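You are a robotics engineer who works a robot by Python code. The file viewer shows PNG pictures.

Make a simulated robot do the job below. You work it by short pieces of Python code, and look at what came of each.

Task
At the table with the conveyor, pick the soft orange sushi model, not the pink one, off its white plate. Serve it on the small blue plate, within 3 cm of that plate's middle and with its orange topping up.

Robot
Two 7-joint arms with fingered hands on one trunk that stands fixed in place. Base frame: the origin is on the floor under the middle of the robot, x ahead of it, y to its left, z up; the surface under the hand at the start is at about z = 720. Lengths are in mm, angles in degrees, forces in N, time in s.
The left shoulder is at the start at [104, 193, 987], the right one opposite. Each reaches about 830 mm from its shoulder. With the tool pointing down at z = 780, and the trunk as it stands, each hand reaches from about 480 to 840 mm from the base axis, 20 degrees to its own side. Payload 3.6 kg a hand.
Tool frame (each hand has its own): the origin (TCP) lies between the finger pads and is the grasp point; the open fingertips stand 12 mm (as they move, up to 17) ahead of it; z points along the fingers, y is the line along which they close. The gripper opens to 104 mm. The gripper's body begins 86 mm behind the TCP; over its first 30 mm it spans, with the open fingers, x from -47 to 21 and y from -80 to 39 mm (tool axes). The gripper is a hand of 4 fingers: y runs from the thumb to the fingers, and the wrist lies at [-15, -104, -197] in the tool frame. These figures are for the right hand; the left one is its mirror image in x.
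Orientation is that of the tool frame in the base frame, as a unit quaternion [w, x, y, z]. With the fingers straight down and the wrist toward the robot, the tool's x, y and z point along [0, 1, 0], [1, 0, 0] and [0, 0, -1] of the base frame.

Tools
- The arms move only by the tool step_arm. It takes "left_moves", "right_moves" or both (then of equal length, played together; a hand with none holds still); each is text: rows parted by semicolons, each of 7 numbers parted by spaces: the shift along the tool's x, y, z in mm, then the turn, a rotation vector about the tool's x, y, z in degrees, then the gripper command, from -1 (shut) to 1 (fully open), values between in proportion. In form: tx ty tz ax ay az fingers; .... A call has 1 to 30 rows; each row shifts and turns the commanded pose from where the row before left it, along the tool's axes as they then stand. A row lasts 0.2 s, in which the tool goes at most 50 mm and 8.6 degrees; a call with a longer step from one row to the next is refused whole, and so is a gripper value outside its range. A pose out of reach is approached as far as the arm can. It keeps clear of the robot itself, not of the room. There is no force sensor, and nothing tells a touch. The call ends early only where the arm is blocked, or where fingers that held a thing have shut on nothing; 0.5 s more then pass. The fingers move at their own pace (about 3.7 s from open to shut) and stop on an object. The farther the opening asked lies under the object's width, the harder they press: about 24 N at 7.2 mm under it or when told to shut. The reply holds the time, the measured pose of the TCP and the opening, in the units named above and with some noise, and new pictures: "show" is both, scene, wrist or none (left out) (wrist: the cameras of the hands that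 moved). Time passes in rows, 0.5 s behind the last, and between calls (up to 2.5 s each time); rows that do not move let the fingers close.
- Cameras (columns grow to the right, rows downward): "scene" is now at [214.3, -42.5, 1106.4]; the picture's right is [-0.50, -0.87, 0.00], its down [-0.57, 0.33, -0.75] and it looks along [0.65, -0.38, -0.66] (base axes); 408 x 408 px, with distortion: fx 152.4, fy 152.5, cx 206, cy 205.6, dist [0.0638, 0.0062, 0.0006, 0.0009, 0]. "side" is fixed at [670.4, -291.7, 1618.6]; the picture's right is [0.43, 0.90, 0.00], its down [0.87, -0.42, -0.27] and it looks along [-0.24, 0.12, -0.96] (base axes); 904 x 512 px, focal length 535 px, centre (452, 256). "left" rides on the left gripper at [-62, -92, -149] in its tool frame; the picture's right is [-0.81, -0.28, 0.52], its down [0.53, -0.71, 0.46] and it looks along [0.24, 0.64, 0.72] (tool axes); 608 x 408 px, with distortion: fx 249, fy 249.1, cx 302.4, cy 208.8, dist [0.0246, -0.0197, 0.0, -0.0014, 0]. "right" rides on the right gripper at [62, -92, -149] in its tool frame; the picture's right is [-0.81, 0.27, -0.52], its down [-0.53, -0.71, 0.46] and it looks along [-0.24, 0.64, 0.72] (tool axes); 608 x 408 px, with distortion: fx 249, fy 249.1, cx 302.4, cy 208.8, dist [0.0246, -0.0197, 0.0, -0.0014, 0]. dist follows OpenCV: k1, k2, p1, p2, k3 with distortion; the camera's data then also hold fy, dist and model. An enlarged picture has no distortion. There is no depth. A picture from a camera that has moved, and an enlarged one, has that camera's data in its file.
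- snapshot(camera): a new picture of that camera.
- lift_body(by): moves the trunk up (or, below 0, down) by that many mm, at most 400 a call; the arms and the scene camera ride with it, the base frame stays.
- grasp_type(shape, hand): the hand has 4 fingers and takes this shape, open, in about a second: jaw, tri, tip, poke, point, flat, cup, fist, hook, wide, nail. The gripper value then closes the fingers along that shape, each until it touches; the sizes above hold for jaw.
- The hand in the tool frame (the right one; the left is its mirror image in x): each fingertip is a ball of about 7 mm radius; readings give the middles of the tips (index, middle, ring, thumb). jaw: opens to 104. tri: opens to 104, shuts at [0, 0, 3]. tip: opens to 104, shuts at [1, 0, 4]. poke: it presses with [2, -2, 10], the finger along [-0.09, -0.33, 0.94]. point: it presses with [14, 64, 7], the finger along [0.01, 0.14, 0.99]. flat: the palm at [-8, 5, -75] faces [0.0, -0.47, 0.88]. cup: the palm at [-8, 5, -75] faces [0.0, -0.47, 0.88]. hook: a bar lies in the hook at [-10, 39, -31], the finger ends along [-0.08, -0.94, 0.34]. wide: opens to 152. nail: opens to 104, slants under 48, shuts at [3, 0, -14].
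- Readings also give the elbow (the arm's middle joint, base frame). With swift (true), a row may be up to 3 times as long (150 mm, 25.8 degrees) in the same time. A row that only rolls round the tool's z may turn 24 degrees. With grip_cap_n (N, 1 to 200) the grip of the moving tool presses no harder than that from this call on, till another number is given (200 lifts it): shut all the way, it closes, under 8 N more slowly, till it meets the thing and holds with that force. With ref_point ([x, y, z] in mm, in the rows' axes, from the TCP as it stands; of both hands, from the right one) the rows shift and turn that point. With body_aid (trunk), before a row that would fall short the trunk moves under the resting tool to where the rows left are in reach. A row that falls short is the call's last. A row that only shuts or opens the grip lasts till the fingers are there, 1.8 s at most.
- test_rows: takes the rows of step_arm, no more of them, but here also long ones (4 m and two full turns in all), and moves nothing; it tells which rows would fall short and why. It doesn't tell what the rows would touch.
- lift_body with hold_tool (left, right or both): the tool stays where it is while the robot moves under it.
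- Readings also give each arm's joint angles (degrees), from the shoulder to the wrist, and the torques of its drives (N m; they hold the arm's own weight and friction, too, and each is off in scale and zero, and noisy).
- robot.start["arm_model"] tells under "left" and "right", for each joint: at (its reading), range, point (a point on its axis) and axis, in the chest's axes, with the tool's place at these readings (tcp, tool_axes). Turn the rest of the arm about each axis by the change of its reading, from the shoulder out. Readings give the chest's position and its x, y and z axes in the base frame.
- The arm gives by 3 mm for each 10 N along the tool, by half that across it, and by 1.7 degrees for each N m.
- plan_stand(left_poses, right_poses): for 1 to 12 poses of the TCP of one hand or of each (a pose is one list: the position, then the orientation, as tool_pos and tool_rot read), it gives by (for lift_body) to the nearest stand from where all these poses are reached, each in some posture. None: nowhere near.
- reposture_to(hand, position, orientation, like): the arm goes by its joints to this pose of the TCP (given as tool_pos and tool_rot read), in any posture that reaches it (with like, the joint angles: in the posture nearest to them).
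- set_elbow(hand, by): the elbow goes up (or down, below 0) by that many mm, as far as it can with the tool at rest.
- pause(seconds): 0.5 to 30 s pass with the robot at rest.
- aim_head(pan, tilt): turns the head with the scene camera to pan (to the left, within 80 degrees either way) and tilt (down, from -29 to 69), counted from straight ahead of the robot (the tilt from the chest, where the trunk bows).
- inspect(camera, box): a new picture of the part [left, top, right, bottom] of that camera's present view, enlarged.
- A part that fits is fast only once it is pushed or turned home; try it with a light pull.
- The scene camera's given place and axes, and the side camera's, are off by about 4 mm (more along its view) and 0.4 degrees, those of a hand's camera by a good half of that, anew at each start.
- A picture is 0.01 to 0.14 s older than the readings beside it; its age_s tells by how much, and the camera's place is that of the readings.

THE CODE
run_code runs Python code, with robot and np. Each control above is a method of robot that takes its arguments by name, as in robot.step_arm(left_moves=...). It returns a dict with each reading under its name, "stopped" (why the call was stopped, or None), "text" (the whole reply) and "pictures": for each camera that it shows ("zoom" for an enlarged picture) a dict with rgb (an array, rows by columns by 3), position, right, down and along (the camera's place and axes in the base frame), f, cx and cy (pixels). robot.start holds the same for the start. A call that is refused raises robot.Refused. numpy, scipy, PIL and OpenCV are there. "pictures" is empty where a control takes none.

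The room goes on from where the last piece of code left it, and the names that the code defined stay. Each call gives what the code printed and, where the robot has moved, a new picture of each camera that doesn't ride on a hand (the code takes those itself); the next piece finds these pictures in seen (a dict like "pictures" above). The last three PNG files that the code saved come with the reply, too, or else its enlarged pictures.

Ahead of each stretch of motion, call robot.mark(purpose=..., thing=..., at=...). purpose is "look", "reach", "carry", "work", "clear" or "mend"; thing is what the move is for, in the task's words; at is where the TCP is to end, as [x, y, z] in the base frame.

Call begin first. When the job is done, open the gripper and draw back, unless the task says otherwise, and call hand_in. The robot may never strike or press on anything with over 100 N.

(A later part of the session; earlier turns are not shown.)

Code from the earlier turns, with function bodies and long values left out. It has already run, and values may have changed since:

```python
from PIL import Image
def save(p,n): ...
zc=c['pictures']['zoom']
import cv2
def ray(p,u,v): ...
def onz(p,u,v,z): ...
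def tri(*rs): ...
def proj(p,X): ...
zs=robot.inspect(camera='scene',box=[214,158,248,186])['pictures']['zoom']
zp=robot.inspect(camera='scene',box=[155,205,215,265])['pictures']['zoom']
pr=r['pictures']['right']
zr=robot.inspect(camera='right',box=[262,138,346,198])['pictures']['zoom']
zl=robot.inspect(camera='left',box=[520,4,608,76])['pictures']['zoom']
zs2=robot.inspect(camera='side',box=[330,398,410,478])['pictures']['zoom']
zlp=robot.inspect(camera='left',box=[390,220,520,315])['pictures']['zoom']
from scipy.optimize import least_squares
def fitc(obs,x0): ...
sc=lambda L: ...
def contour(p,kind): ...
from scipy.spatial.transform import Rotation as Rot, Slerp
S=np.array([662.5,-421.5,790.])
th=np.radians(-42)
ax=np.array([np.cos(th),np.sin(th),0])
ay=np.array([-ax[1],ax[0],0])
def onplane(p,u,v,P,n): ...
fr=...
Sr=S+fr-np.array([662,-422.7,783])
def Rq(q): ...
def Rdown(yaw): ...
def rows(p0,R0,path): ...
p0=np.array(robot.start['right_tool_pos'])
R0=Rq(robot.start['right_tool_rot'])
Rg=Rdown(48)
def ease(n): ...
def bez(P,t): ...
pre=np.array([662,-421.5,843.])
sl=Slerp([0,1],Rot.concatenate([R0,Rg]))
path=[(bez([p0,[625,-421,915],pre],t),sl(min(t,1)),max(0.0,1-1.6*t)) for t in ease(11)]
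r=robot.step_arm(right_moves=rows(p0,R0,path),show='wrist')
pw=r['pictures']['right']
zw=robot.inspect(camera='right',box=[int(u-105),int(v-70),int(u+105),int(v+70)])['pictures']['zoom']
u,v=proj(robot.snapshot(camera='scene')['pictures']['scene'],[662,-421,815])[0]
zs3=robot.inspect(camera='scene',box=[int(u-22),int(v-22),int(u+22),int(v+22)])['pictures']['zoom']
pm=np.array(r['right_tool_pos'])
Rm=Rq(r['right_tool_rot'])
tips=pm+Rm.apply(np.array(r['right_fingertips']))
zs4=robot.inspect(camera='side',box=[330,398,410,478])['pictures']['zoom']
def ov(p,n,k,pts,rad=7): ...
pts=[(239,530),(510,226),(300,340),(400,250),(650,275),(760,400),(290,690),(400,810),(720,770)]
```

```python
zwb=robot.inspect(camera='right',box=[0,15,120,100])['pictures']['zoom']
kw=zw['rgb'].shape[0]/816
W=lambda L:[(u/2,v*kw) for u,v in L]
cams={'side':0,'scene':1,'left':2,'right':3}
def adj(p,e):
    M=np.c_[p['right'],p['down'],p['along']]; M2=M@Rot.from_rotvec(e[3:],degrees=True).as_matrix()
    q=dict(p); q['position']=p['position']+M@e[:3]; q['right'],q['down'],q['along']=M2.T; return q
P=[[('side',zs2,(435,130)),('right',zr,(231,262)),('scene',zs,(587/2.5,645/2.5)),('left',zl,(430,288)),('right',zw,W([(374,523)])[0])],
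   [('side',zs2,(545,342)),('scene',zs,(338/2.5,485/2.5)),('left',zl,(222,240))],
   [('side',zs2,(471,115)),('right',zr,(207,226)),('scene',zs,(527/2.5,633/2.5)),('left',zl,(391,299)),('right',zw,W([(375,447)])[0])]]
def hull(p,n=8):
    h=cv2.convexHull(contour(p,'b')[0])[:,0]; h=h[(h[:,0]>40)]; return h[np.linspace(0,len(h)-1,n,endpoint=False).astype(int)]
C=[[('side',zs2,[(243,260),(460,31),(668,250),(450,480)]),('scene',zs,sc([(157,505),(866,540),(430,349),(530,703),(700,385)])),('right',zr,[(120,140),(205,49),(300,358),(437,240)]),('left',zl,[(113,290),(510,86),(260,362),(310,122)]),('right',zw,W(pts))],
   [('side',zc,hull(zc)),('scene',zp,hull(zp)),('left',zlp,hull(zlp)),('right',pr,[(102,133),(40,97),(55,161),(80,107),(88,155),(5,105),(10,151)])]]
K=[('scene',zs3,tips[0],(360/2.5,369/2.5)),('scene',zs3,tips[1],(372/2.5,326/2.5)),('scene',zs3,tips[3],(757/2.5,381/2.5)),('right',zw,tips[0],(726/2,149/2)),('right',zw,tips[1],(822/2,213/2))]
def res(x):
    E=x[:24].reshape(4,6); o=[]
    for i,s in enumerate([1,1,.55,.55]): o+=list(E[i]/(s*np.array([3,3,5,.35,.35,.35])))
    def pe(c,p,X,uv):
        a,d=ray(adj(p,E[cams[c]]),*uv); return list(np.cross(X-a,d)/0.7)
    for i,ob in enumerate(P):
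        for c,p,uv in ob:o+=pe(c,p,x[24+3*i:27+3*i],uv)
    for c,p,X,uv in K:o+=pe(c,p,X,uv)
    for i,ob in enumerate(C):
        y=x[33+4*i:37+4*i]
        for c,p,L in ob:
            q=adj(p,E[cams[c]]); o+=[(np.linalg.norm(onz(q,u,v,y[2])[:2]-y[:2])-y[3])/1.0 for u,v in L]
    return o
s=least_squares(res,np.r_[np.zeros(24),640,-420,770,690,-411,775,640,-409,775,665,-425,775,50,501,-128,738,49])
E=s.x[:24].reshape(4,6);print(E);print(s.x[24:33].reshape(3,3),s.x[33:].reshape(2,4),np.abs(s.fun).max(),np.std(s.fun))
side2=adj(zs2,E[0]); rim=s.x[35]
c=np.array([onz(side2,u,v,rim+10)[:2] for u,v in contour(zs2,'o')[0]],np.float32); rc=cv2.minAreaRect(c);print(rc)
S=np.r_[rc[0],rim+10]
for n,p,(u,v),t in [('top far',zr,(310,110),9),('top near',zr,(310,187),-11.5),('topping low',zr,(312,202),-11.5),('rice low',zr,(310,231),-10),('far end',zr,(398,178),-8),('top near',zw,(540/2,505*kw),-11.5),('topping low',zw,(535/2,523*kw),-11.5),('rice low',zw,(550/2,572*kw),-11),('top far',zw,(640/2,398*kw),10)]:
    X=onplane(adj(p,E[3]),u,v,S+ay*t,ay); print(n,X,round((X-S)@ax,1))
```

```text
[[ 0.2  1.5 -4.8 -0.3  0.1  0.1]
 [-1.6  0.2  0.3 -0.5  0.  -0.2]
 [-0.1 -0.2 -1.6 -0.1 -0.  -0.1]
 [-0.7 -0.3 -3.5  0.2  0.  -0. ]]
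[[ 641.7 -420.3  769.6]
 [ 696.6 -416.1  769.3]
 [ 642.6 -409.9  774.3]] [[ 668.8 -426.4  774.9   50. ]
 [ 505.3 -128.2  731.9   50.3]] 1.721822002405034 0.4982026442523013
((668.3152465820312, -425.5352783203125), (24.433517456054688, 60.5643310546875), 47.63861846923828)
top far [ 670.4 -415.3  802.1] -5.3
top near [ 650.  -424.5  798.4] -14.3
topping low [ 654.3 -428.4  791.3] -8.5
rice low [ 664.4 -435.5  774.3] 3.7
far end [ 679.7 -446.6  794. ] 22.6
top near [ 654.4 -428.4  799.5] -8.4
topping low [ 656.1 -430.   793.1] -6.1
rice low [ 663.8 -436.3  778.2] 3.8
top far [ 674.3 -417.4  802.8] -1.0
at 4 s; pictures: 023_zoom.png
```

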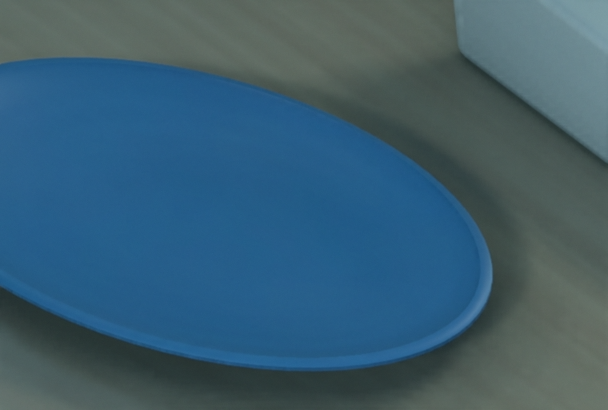

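```python
G=np.array([668.0,-424.0,788.5])
robot.mark(purpose='reach',thing='orange sushi model',at=G.tolist())
path=[(bez([pre,[668,-424,825],G],t),Rg,-0.2*t) for t in ease(5)]
r=robot.step_arm(right_moves=rows(pre,Rg,path)+'; 0 0 0 0 0 0 -1',grip_cap_n=4,show='wrist')
def st(r):
    for k in r:
        if k.startswith('right') or k in('stopped','clock'): print(k,r[k])
st(r)
def look(X,side=False):
    global zw_,zs_,zl_
    pw=robot.snapshot(camera='right')['pictures']['right']
    u,v=proj(pw,X)[0]
    zw_=robot.inspect(camera='right',box=[int(u-105),int(v-70),int(u+105),int(v+70)])['pictures']['zoom']; Image.fromarray(zw_['rgb']).resize((zw_['rgb'].shape[1]*2,zw_['rgb'].shape[0]*2),Image.LANCZOS).save('a.png')
    u,v=proj(robot.snapshot(camera='scene')['pictures']['scene'],X)[0]
    zs_=robot.inspect(camera='scene',box=[int(u-24),int(v-24),int(u+24),int(v+24)])['pictures']['zoom']; Image.fromarray(zs_['rgb']).resize((1020,1020),Image.LANCZOS).save('b.png')
    u,v=proj(robot.snapshot(camera='left')['pictures']['left'],X)[0]
    u=np.clip(u,90,518);v=np.clip(v,60,348)
    zl_=robot.inspect(camera='left',box=[int(u-90),int(v-60),int(u+90),int(v+60)])['pictures']['zoom']; Image.fromarray(zl_['rgb']).resize((zl_['rgb'].shape[1]*2,zl_['rgb'].shape[0]*2),Image.LANCZOS).save('c.png')
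look(G)
```

```text
stopped None
clock 7.5
right_tool_pos [666.7, -426.8, 788.0]
right_tool_rot [-0.001, 0.359, 0.934, 0.0]
right_grip_width 13.0
right_shape tri
right_fingertips [[8.4, 9.7, 4.6], [-9.4, 12.4, 3.9], [-25.8, -6.9, -60.3], [-2.3, -21.0, 3.8]]
right_joint angles [-45.7, 135.9, 67.1, 25.9, 144.5, -73.2, -74.5]
right_joint torques [16.16, 0.13, 2.77, -2.6, 0.45, 0.0, 0.02]
right_elbow [347.0, -389.7, 1001.6]
right joints allow a turn about the tool's z of [140.0, 0.0]
at 7 s; pictures: scene, side, a.png, b.png, c.png
```

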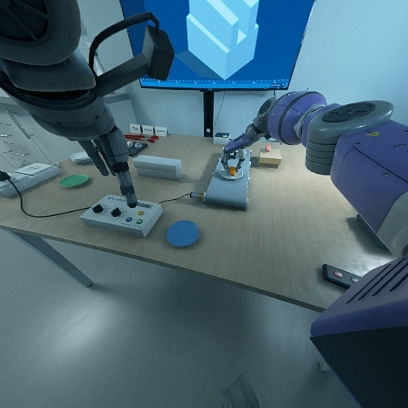

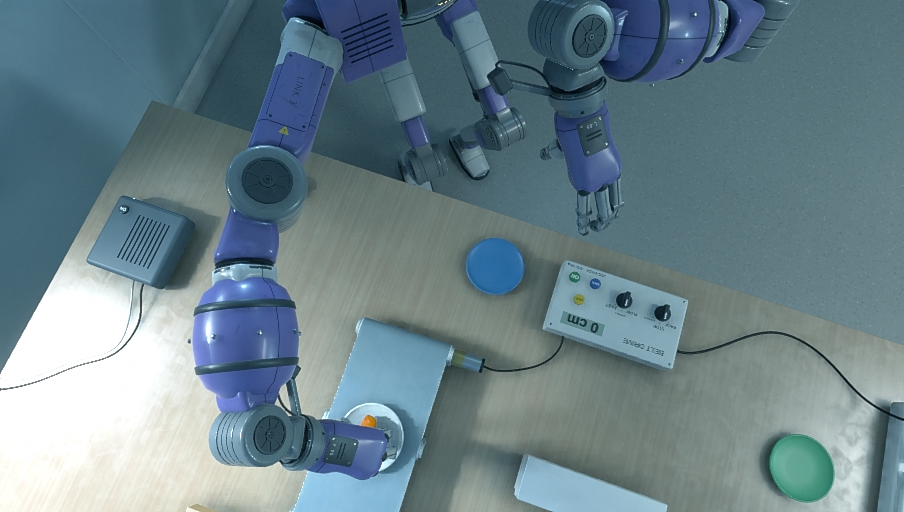

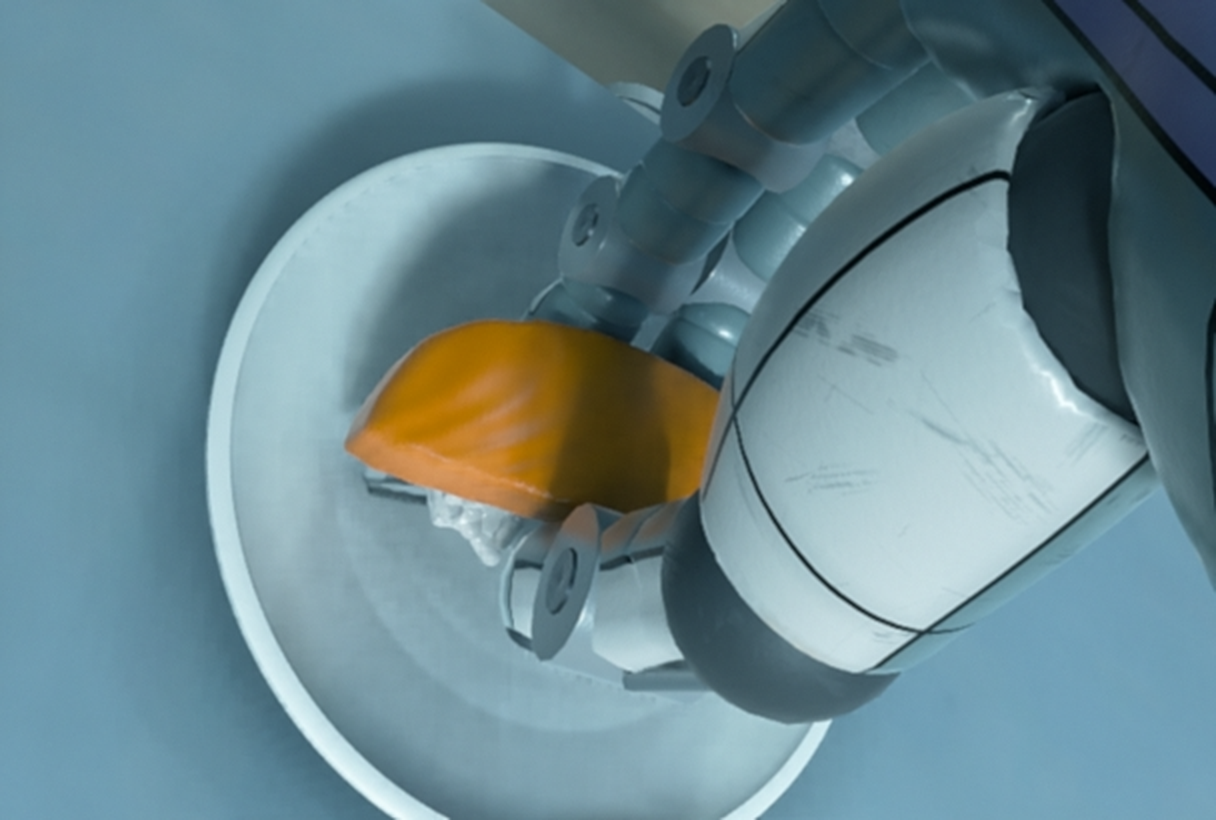

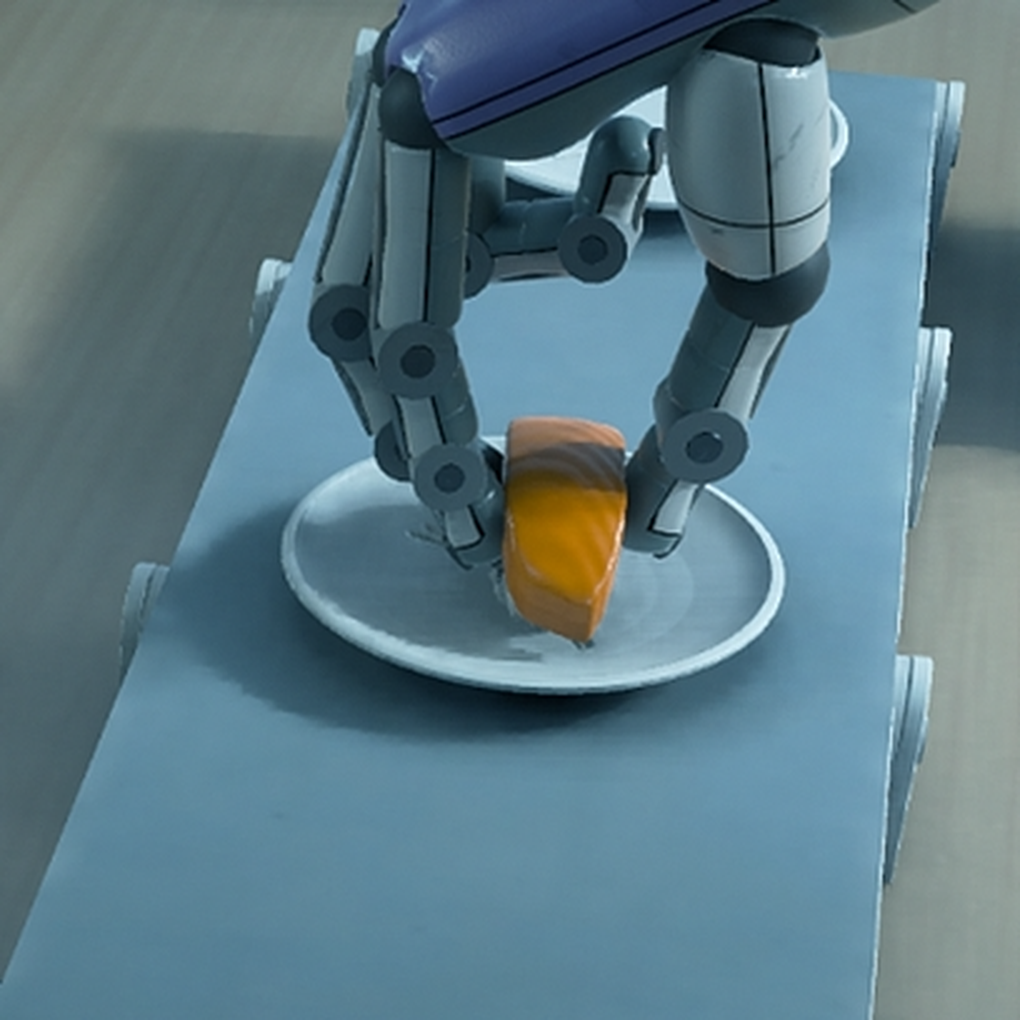

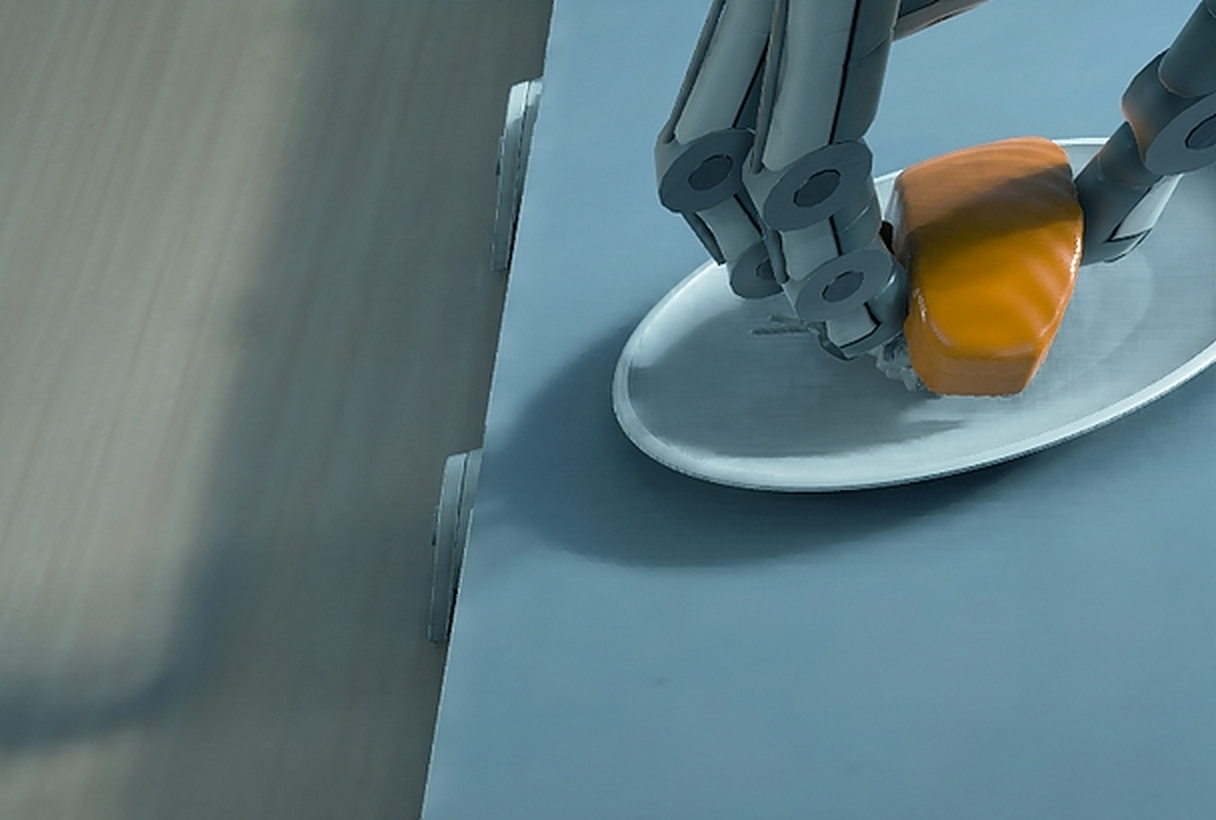

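```python
B=np.array([505.3,-128.2,0])+ay*5+[0,0,745]
robot.mark(purpose='carry',thing='orange sushi model',at=B.tolist())
L=np.array([662,-416,826.])
path=[(bez([G,[668,-424,812],L],t),Rg,-1) for t in ease(4)]
r=robot.step_arm(right_moves=rows(G,Rg,path)); st(r); look(L-[0,0,15])
```

```text
stopped None
clock 8.8
right_tool_pos [661.7, -417.1, 826.0]
right_tool_rot [-0.001, 0.359, 0.934, 0.0]
right_grip_width 12.7
right_shape tri
right_fingertips [[8.4, 9.7, 4.6], [-9.4, 12.4, 3.9], [-25.2, -6.0, -62.8], [-2.3, -21.0, 3.8]]
right_joint angles [-38.9, 132.4, 65.4, 35.3, 141.4, -72.4, -68.4]
right_joint torques [16.7, 1.18, 3.98, -2.7, 0.55, 0.21, 0.05]
right_elbow [331.6, -403.2, 1023.5]
right joints allow a turn about the tool's z of [140.0, 0.0]
at 9 s; pictures: scene, side, a.png, b.png, c.png
```

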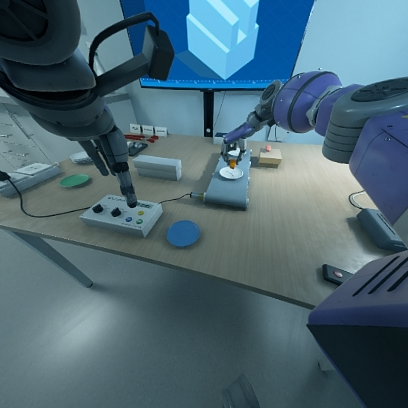

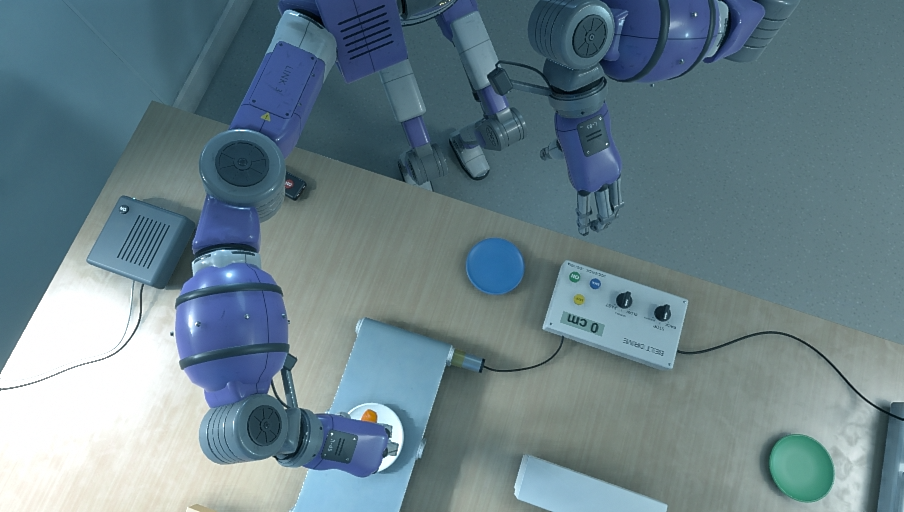

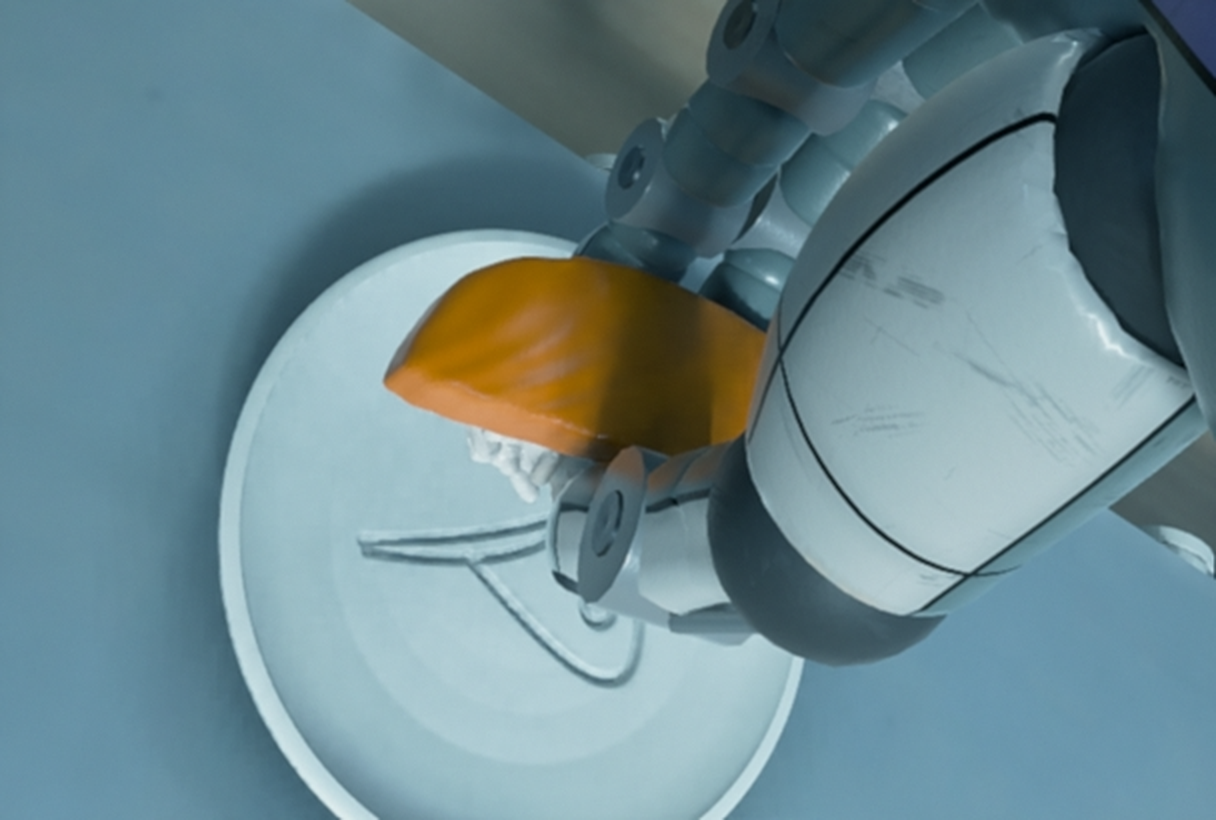

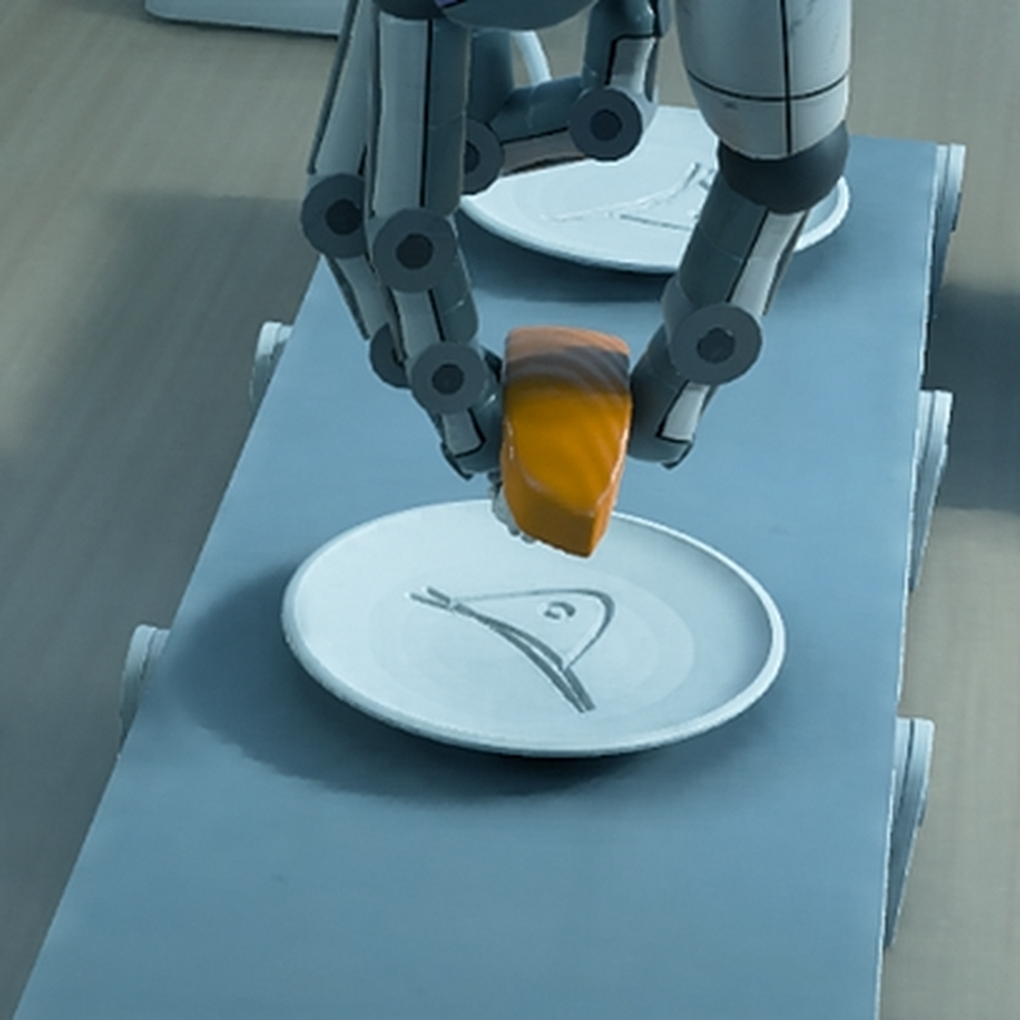

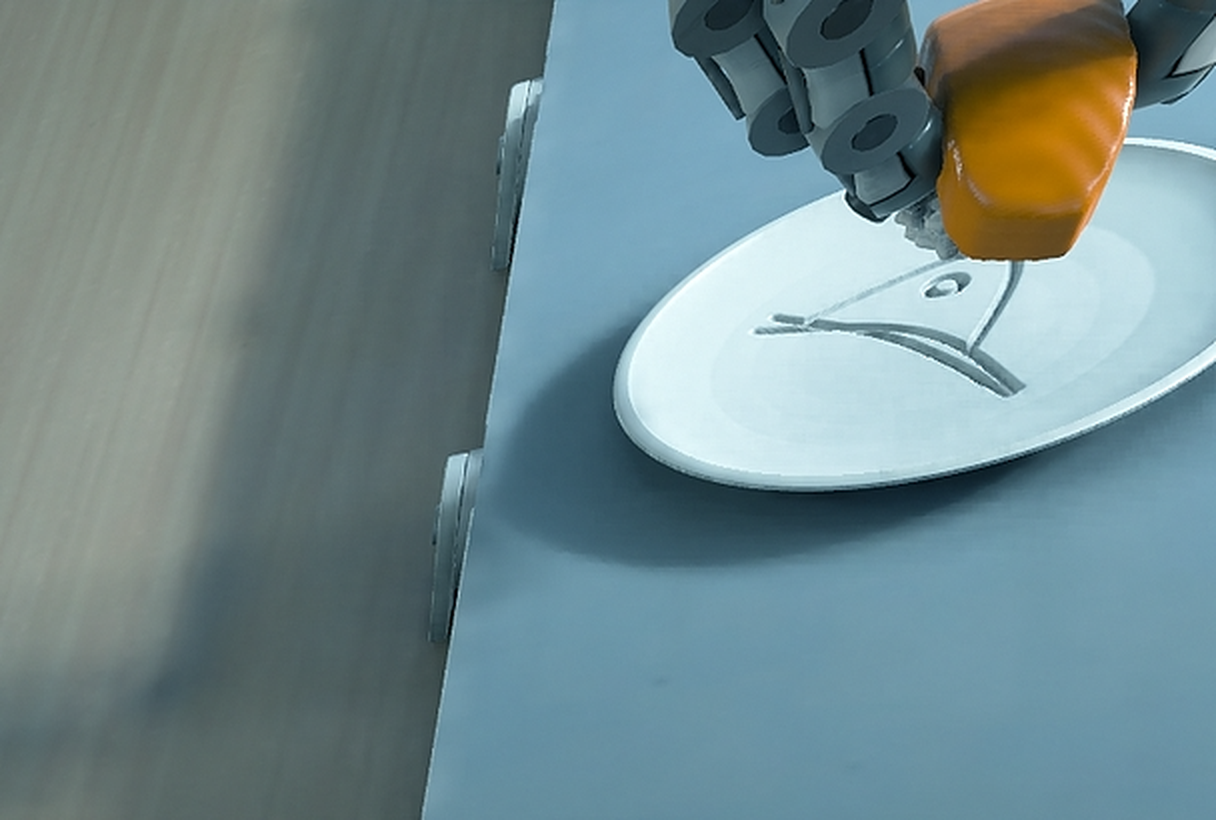

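```python
A=np.array([B[0],B[1],758.])
path=[(bez([L,[610,-320,842],[515,-138,822],A],t),Rg,-1) for t in ease(14)]
print(np.array([p for p,_,_ in path]))
mv=rows(L,Rg,path); t=robot.test_rows(right_moves=mv)['text']; print(t)
if t.startswith('every row'):
    robot.mark(purpose='carry',thing='orange sushi model',at=B.tolist())
    r=robot.step_arm(right_moves=mv); st(r); look(A-[0,0,15])
```

```text
[[ 655.1 -403.2  827.9]
 [ 645.4 -385.2  829.7]
 [ 633.1 -362.2  831. ]
 [ 618.6 -334.8  831.2]
 [ 602.3 -304.1  829.9]
 [ 585.2 -271.7  826.9]
 [ 568.2 -239.3  822. ]
 [ 552.3 -208.9  815.2]
 [ 538.3 -182.1  806.7]
 [ 527.  -160.3  796.8]
 [ 518.6 -144.   786.3]
 [ 513.  -133.2  775.7]
 [ 509.9 -127.1  766. ]
 [ 508.6 -124.5  758. ]]
every row is in reach
right fingertips at the last pose, as now bent (base frame): [[509.0, -111.0, 753.0], [524.0, -121.0, 754.0], [524.0, -145.0, 820.0], [497.0, -141.0, 755.0]]
stopped None
clock 12.1
right_tool_pos [507.5, -123.4, 758.4]
right_tool_rot [-0.001, 0.359, 0.934, 0.0]
right_grip_width 12.6
right_shape tri
right_fingertips [[8.4, 9.7, 4.6], [-9.4, 12.4, 3.9], [-25.2, -6.0, -62.8], [-2.3, -21.0, 3.8]]
right_joint angles [-20.2, 128.6, 45.1, 121.0, 81.7, -28.5, 23.8]
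right_joint torques [12.33, 2.3, 6.29, -2.08, -0.07, 0.6, 0.03]
right_elbow [292.8, -425.6, 1077.1]
right joints allow a turn about the tool's z of [0.0, 0.0]
at 12 s; pictures: scene, side, a.png, b.png, c.png
```

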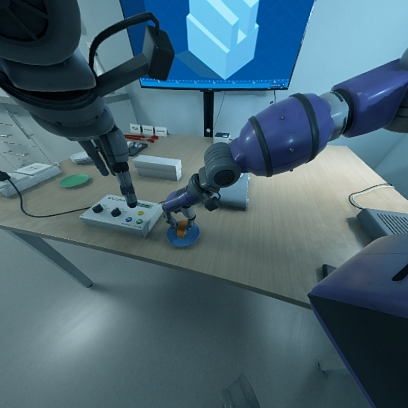

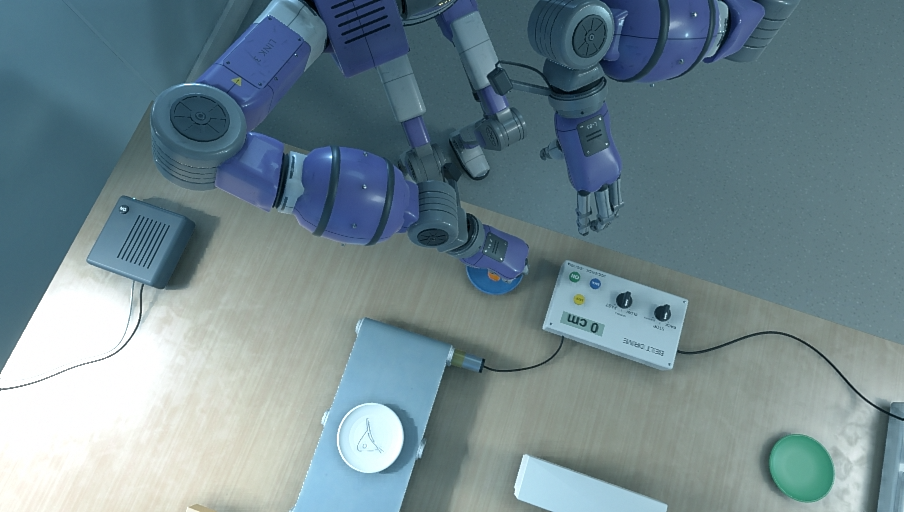

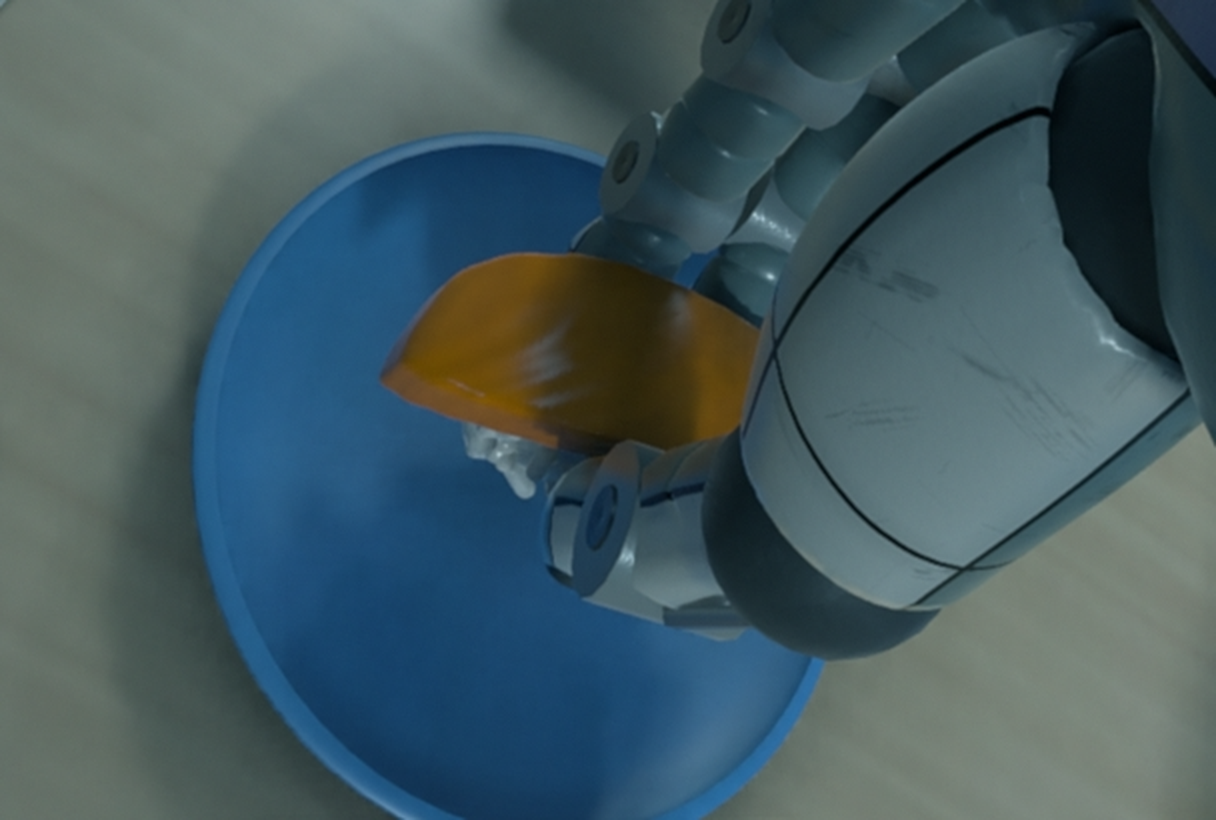

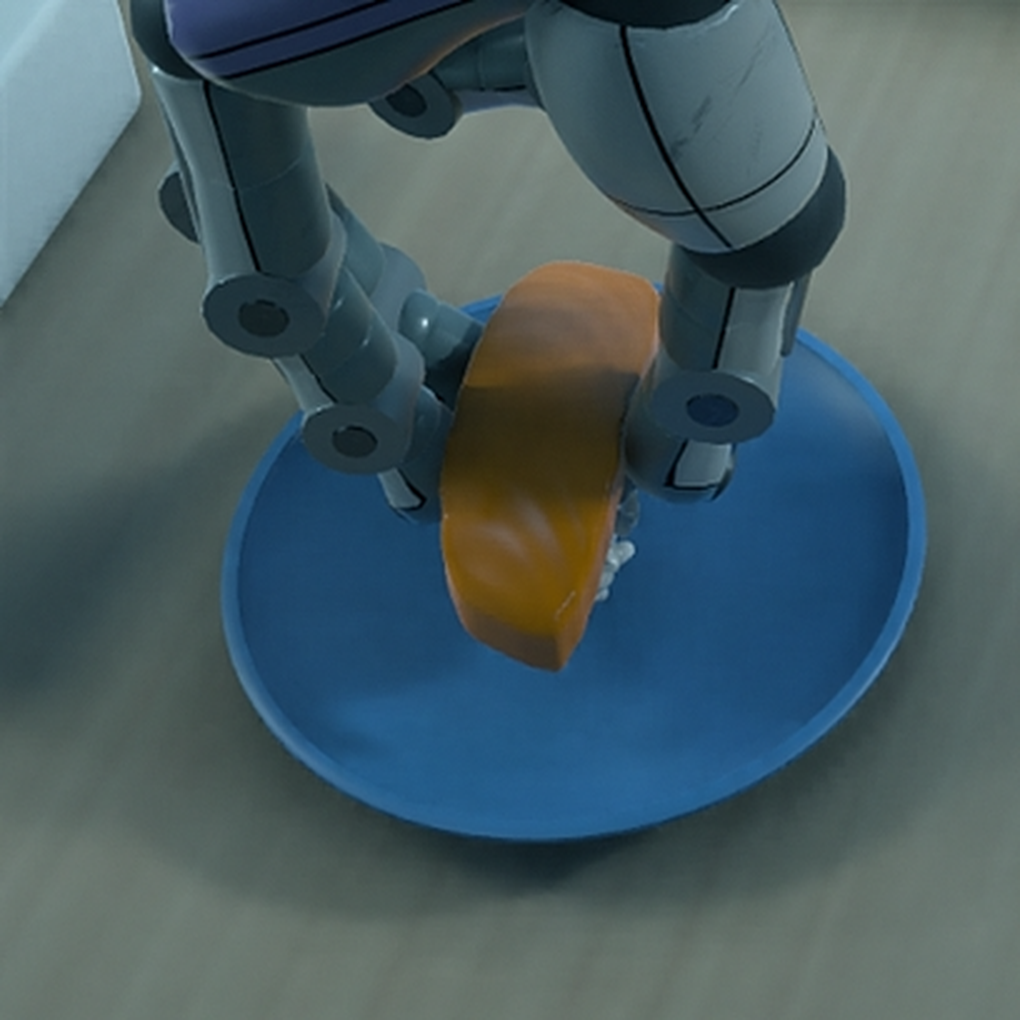

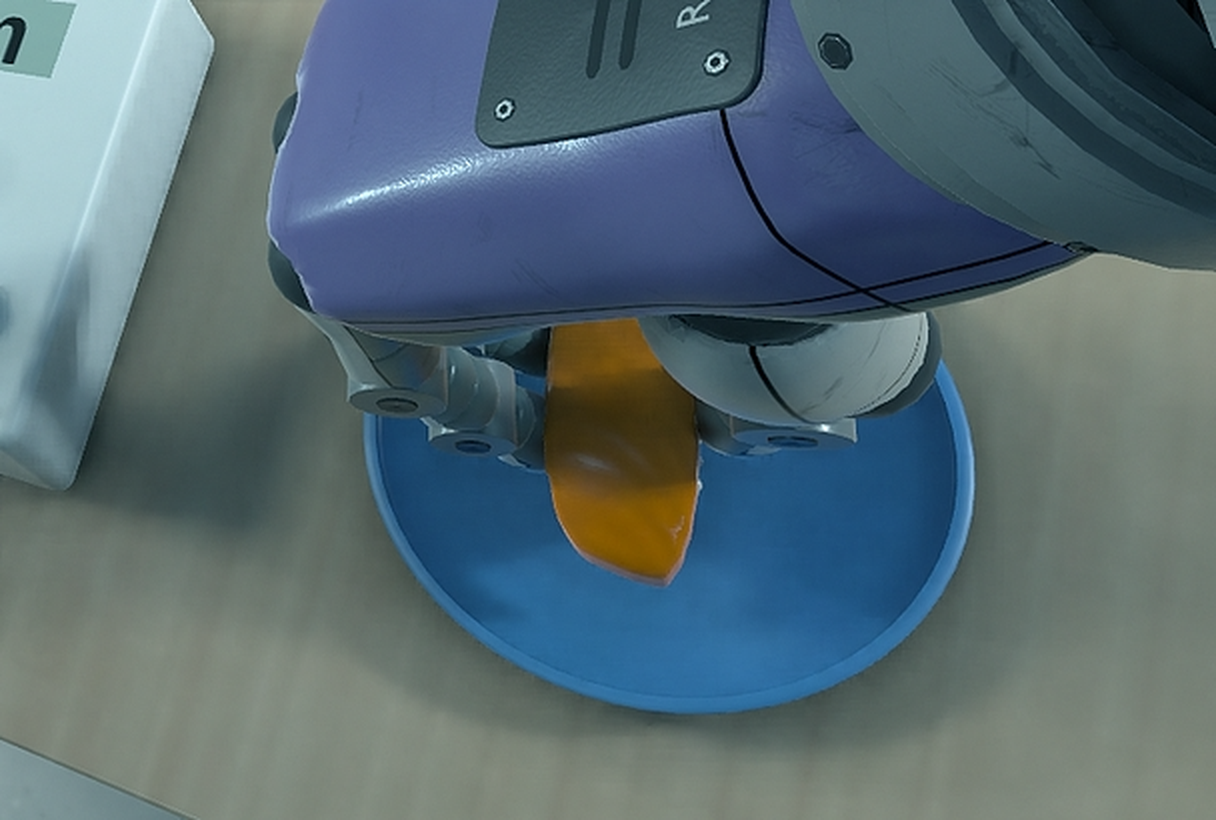

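```python
box=[225,205,345,285]
ref=robot.inspect(camera='right',box=box)['pictures']['zoom']
print(fitc([(adj(zw_,E[3]),[(u/2,v/2) for u,v in [(193,460),(480,131),(600,154),(300,204),(220,315),(230,635),(310,750),(400,818),(705,818),(800,718)]]),(adj(zc,E[0]),hull(zc)),(adj(zp,E[1]),hull(zp))],[505,-128,732,50]))
D=np.array([B[0],B[1],743.])
robot.mark(purpose='carry',thing='orange sushi model',at=D.tolist())
path=[(A+(D-A)*t,Rg,-1) for t in (0.4,0.7,0.9,1)]
r=robot.step_arm(right_moves=rows(A,Rg,path)); st(r); look(D)
now=robot.inspect(camera='right',box=box)['pictures']['zoom']
Image.fromarray(np.vstack([ref['rgb'],now['rgb']])).save('c.png')
```

```text
(array([ 505. , -127.3,  732.3,   50.5]), np.float64(1.8039577233199608))
stopped None
clock 13.1
right_tool_pos [508.7, -122.5, 746.2]
right_tool_rot [0.001, 0.358, 0.934, 0.001]
right_grip_width 12.7
right_shape tri
right_fingertips [[8.4, 9.7, 4.6], [-9.4, 12.4, 3.9], [-25.2, -6.0, -62.8], [-0.8, -21.0, 2.8]]
right_joint angles [-21.9, 129.0, 44.7, 120.6, 78.7, -27.3, 25.5]
right_joint torques [9.89, 1.68, 3.77, -2.44, -0.13, -0.05, -0.15]
right_elbow [297.7, -420.4, 1075.6]
right joints allow a turn about the tool's z of [80.0, 0.0]
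at 13 s; pictures: scene, side, a.png, b.png, c.png
```

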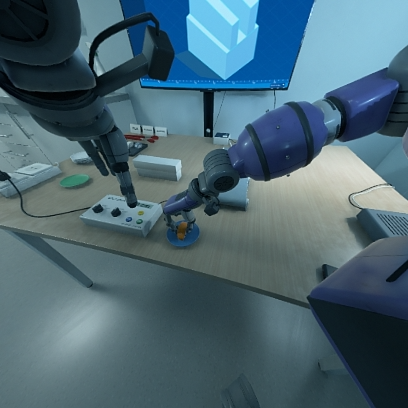

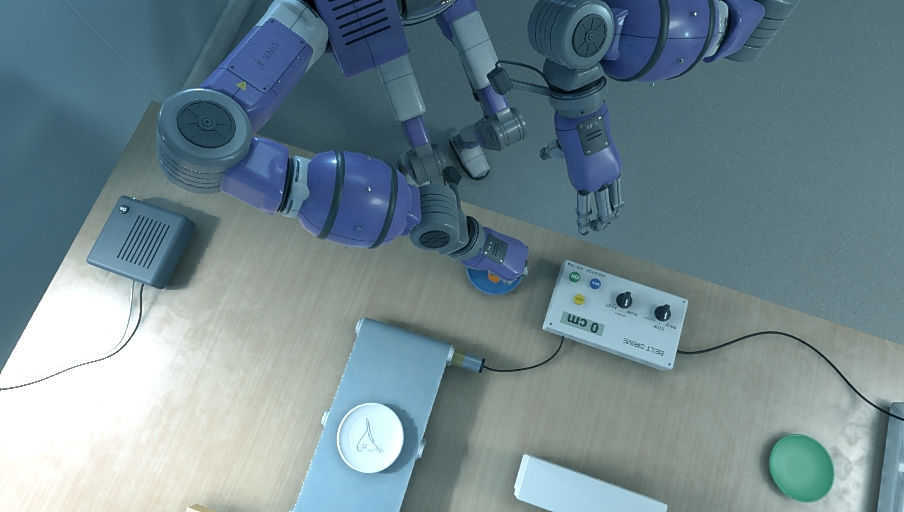

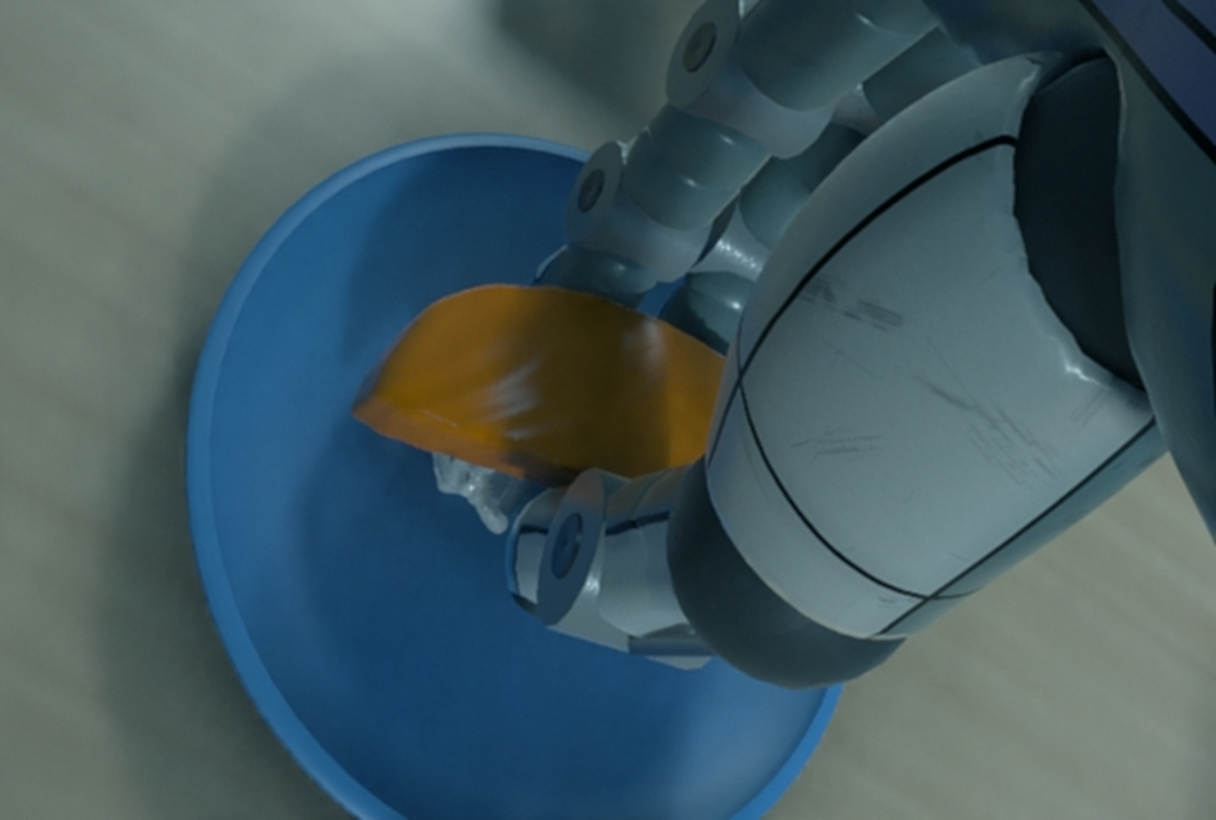

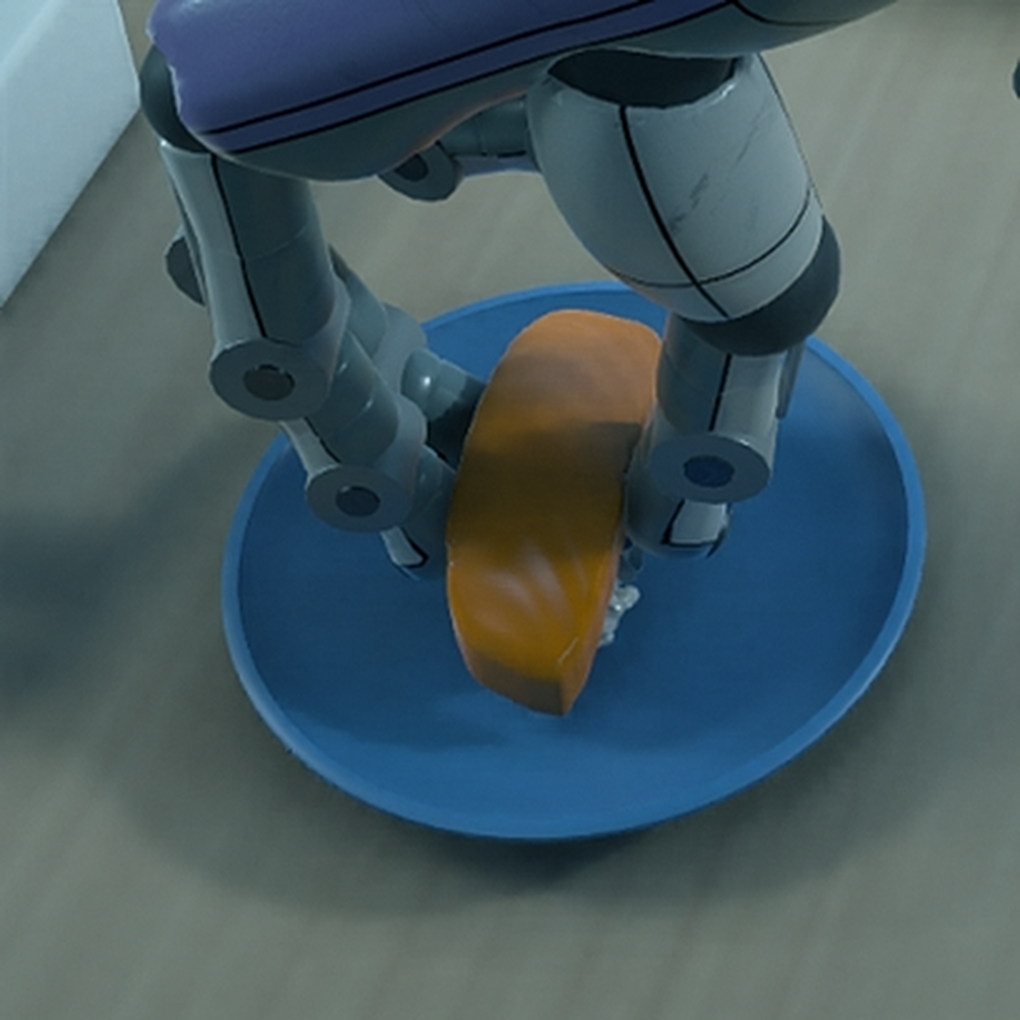

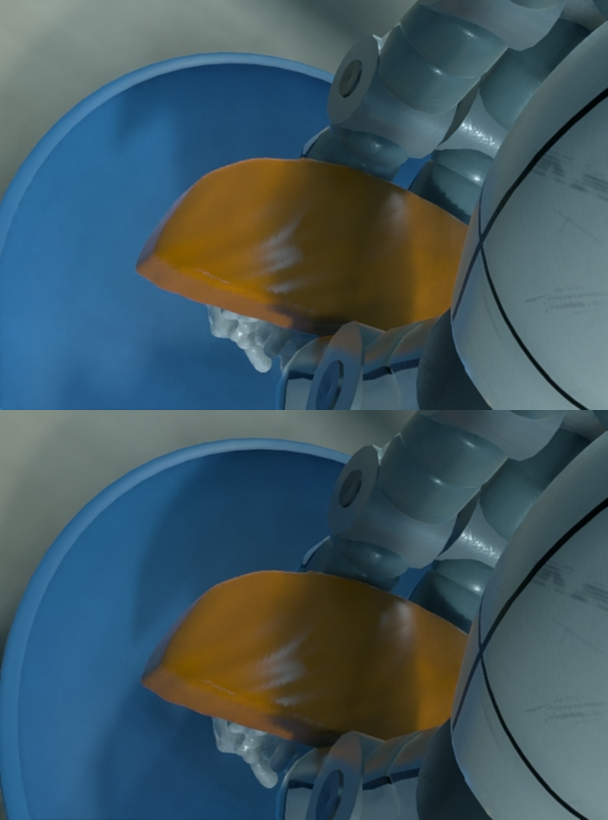

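```python
Z=np.array([470,-235,860.]); D1=D+[0,0,2.5]
path=[(D1,Rg,-0.65),(D1,Rg,-0.05)]+[(bez([D1,D1+[0,0,55],[505,-135,830],Z],t),Rg,-0.05+1.05*np.clip((t-0.3)/0.5,0,1)) for t in ease(10)]
mv=rows(D,Rg,path); t=robot.test_rows(right_moves=mv)['text']; print(t)
if t.startswith('every row'):
    robot.mark(purpose='clear',thing='orange sushi model',at=Z.tolist())
    r=robot.step_arm(right_moves=mv); st(r)
    f1=robot.inspect(camera='side',box=[452,223,538,309])['pictures']['zoom']; save(f1,'a.png')
    f2=robot.inspect(camera='scene',box=[159,209,207,257])['pictures']['zoom']; Image.fromarray(f2['rgb']).resize((816,816),Image.LANCZOS).save('b.png')
    f3=robot.inspect(camera='scene',box=[100,100,300,300])['pictures']['zoom']; Image.fromarray(f3['rgb']).resize((816,816),Image.LANCZOS).save('c.png')
    q=adj(f1,E[0])
    print(cv2.minAreaRect(np.array([onz(q,u,v,748)[:2] for u,v in contour(f1,'o')[0]],np.float32)))
    print(cv2.minEnclosingCircle(np.array([onz(q,u,v,732)[:2] for u,v in contour(f1,'b')[0]],np.float32)))
```

```text
every row is in reach
right fingertips at the last pose, as now bent (base frame): [[471.0, -221.0, 855.0], [485.0, -231.0, 856.0], [485.0, -255.0, 922.0], [457.0, -251.0, 857.0]]
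stopped None
clock 16.6
right_tool_pos [469.3, -234.6, 859.6]
right_tool_rot [0.0, 0.358, 0.934, 0.001]
right_grip_width 98.0
right_shape tri
right_fingertips [[9.0, 58.2, 2.9], [-8.2, 58.7, 4.1], [-24.5, -6.6, -55.5], [0.5, -58.6, 2.2]]
right_joint angles [0.5, 102.8, 46.6, 122.7, 107.6, -54.2, -8.1]
right_joint torques [9.07, 6.81, 6.48, -2.39, 0.24, 0.43, 0.07]
right_elbow [175.1, -493.8, 1043.6]
right joints allow a turn about the tool's z of [160.0, -180.0]
((509.6207580566406, -126.9207763671875), (24.1204833984375, 59.0421142578125), 53.16718673706055)
((506.136474609375, -127.48688507080078), 50.283878326416016)
at 17 s; pictures: scene, side, a.png, b.png, c.png
```

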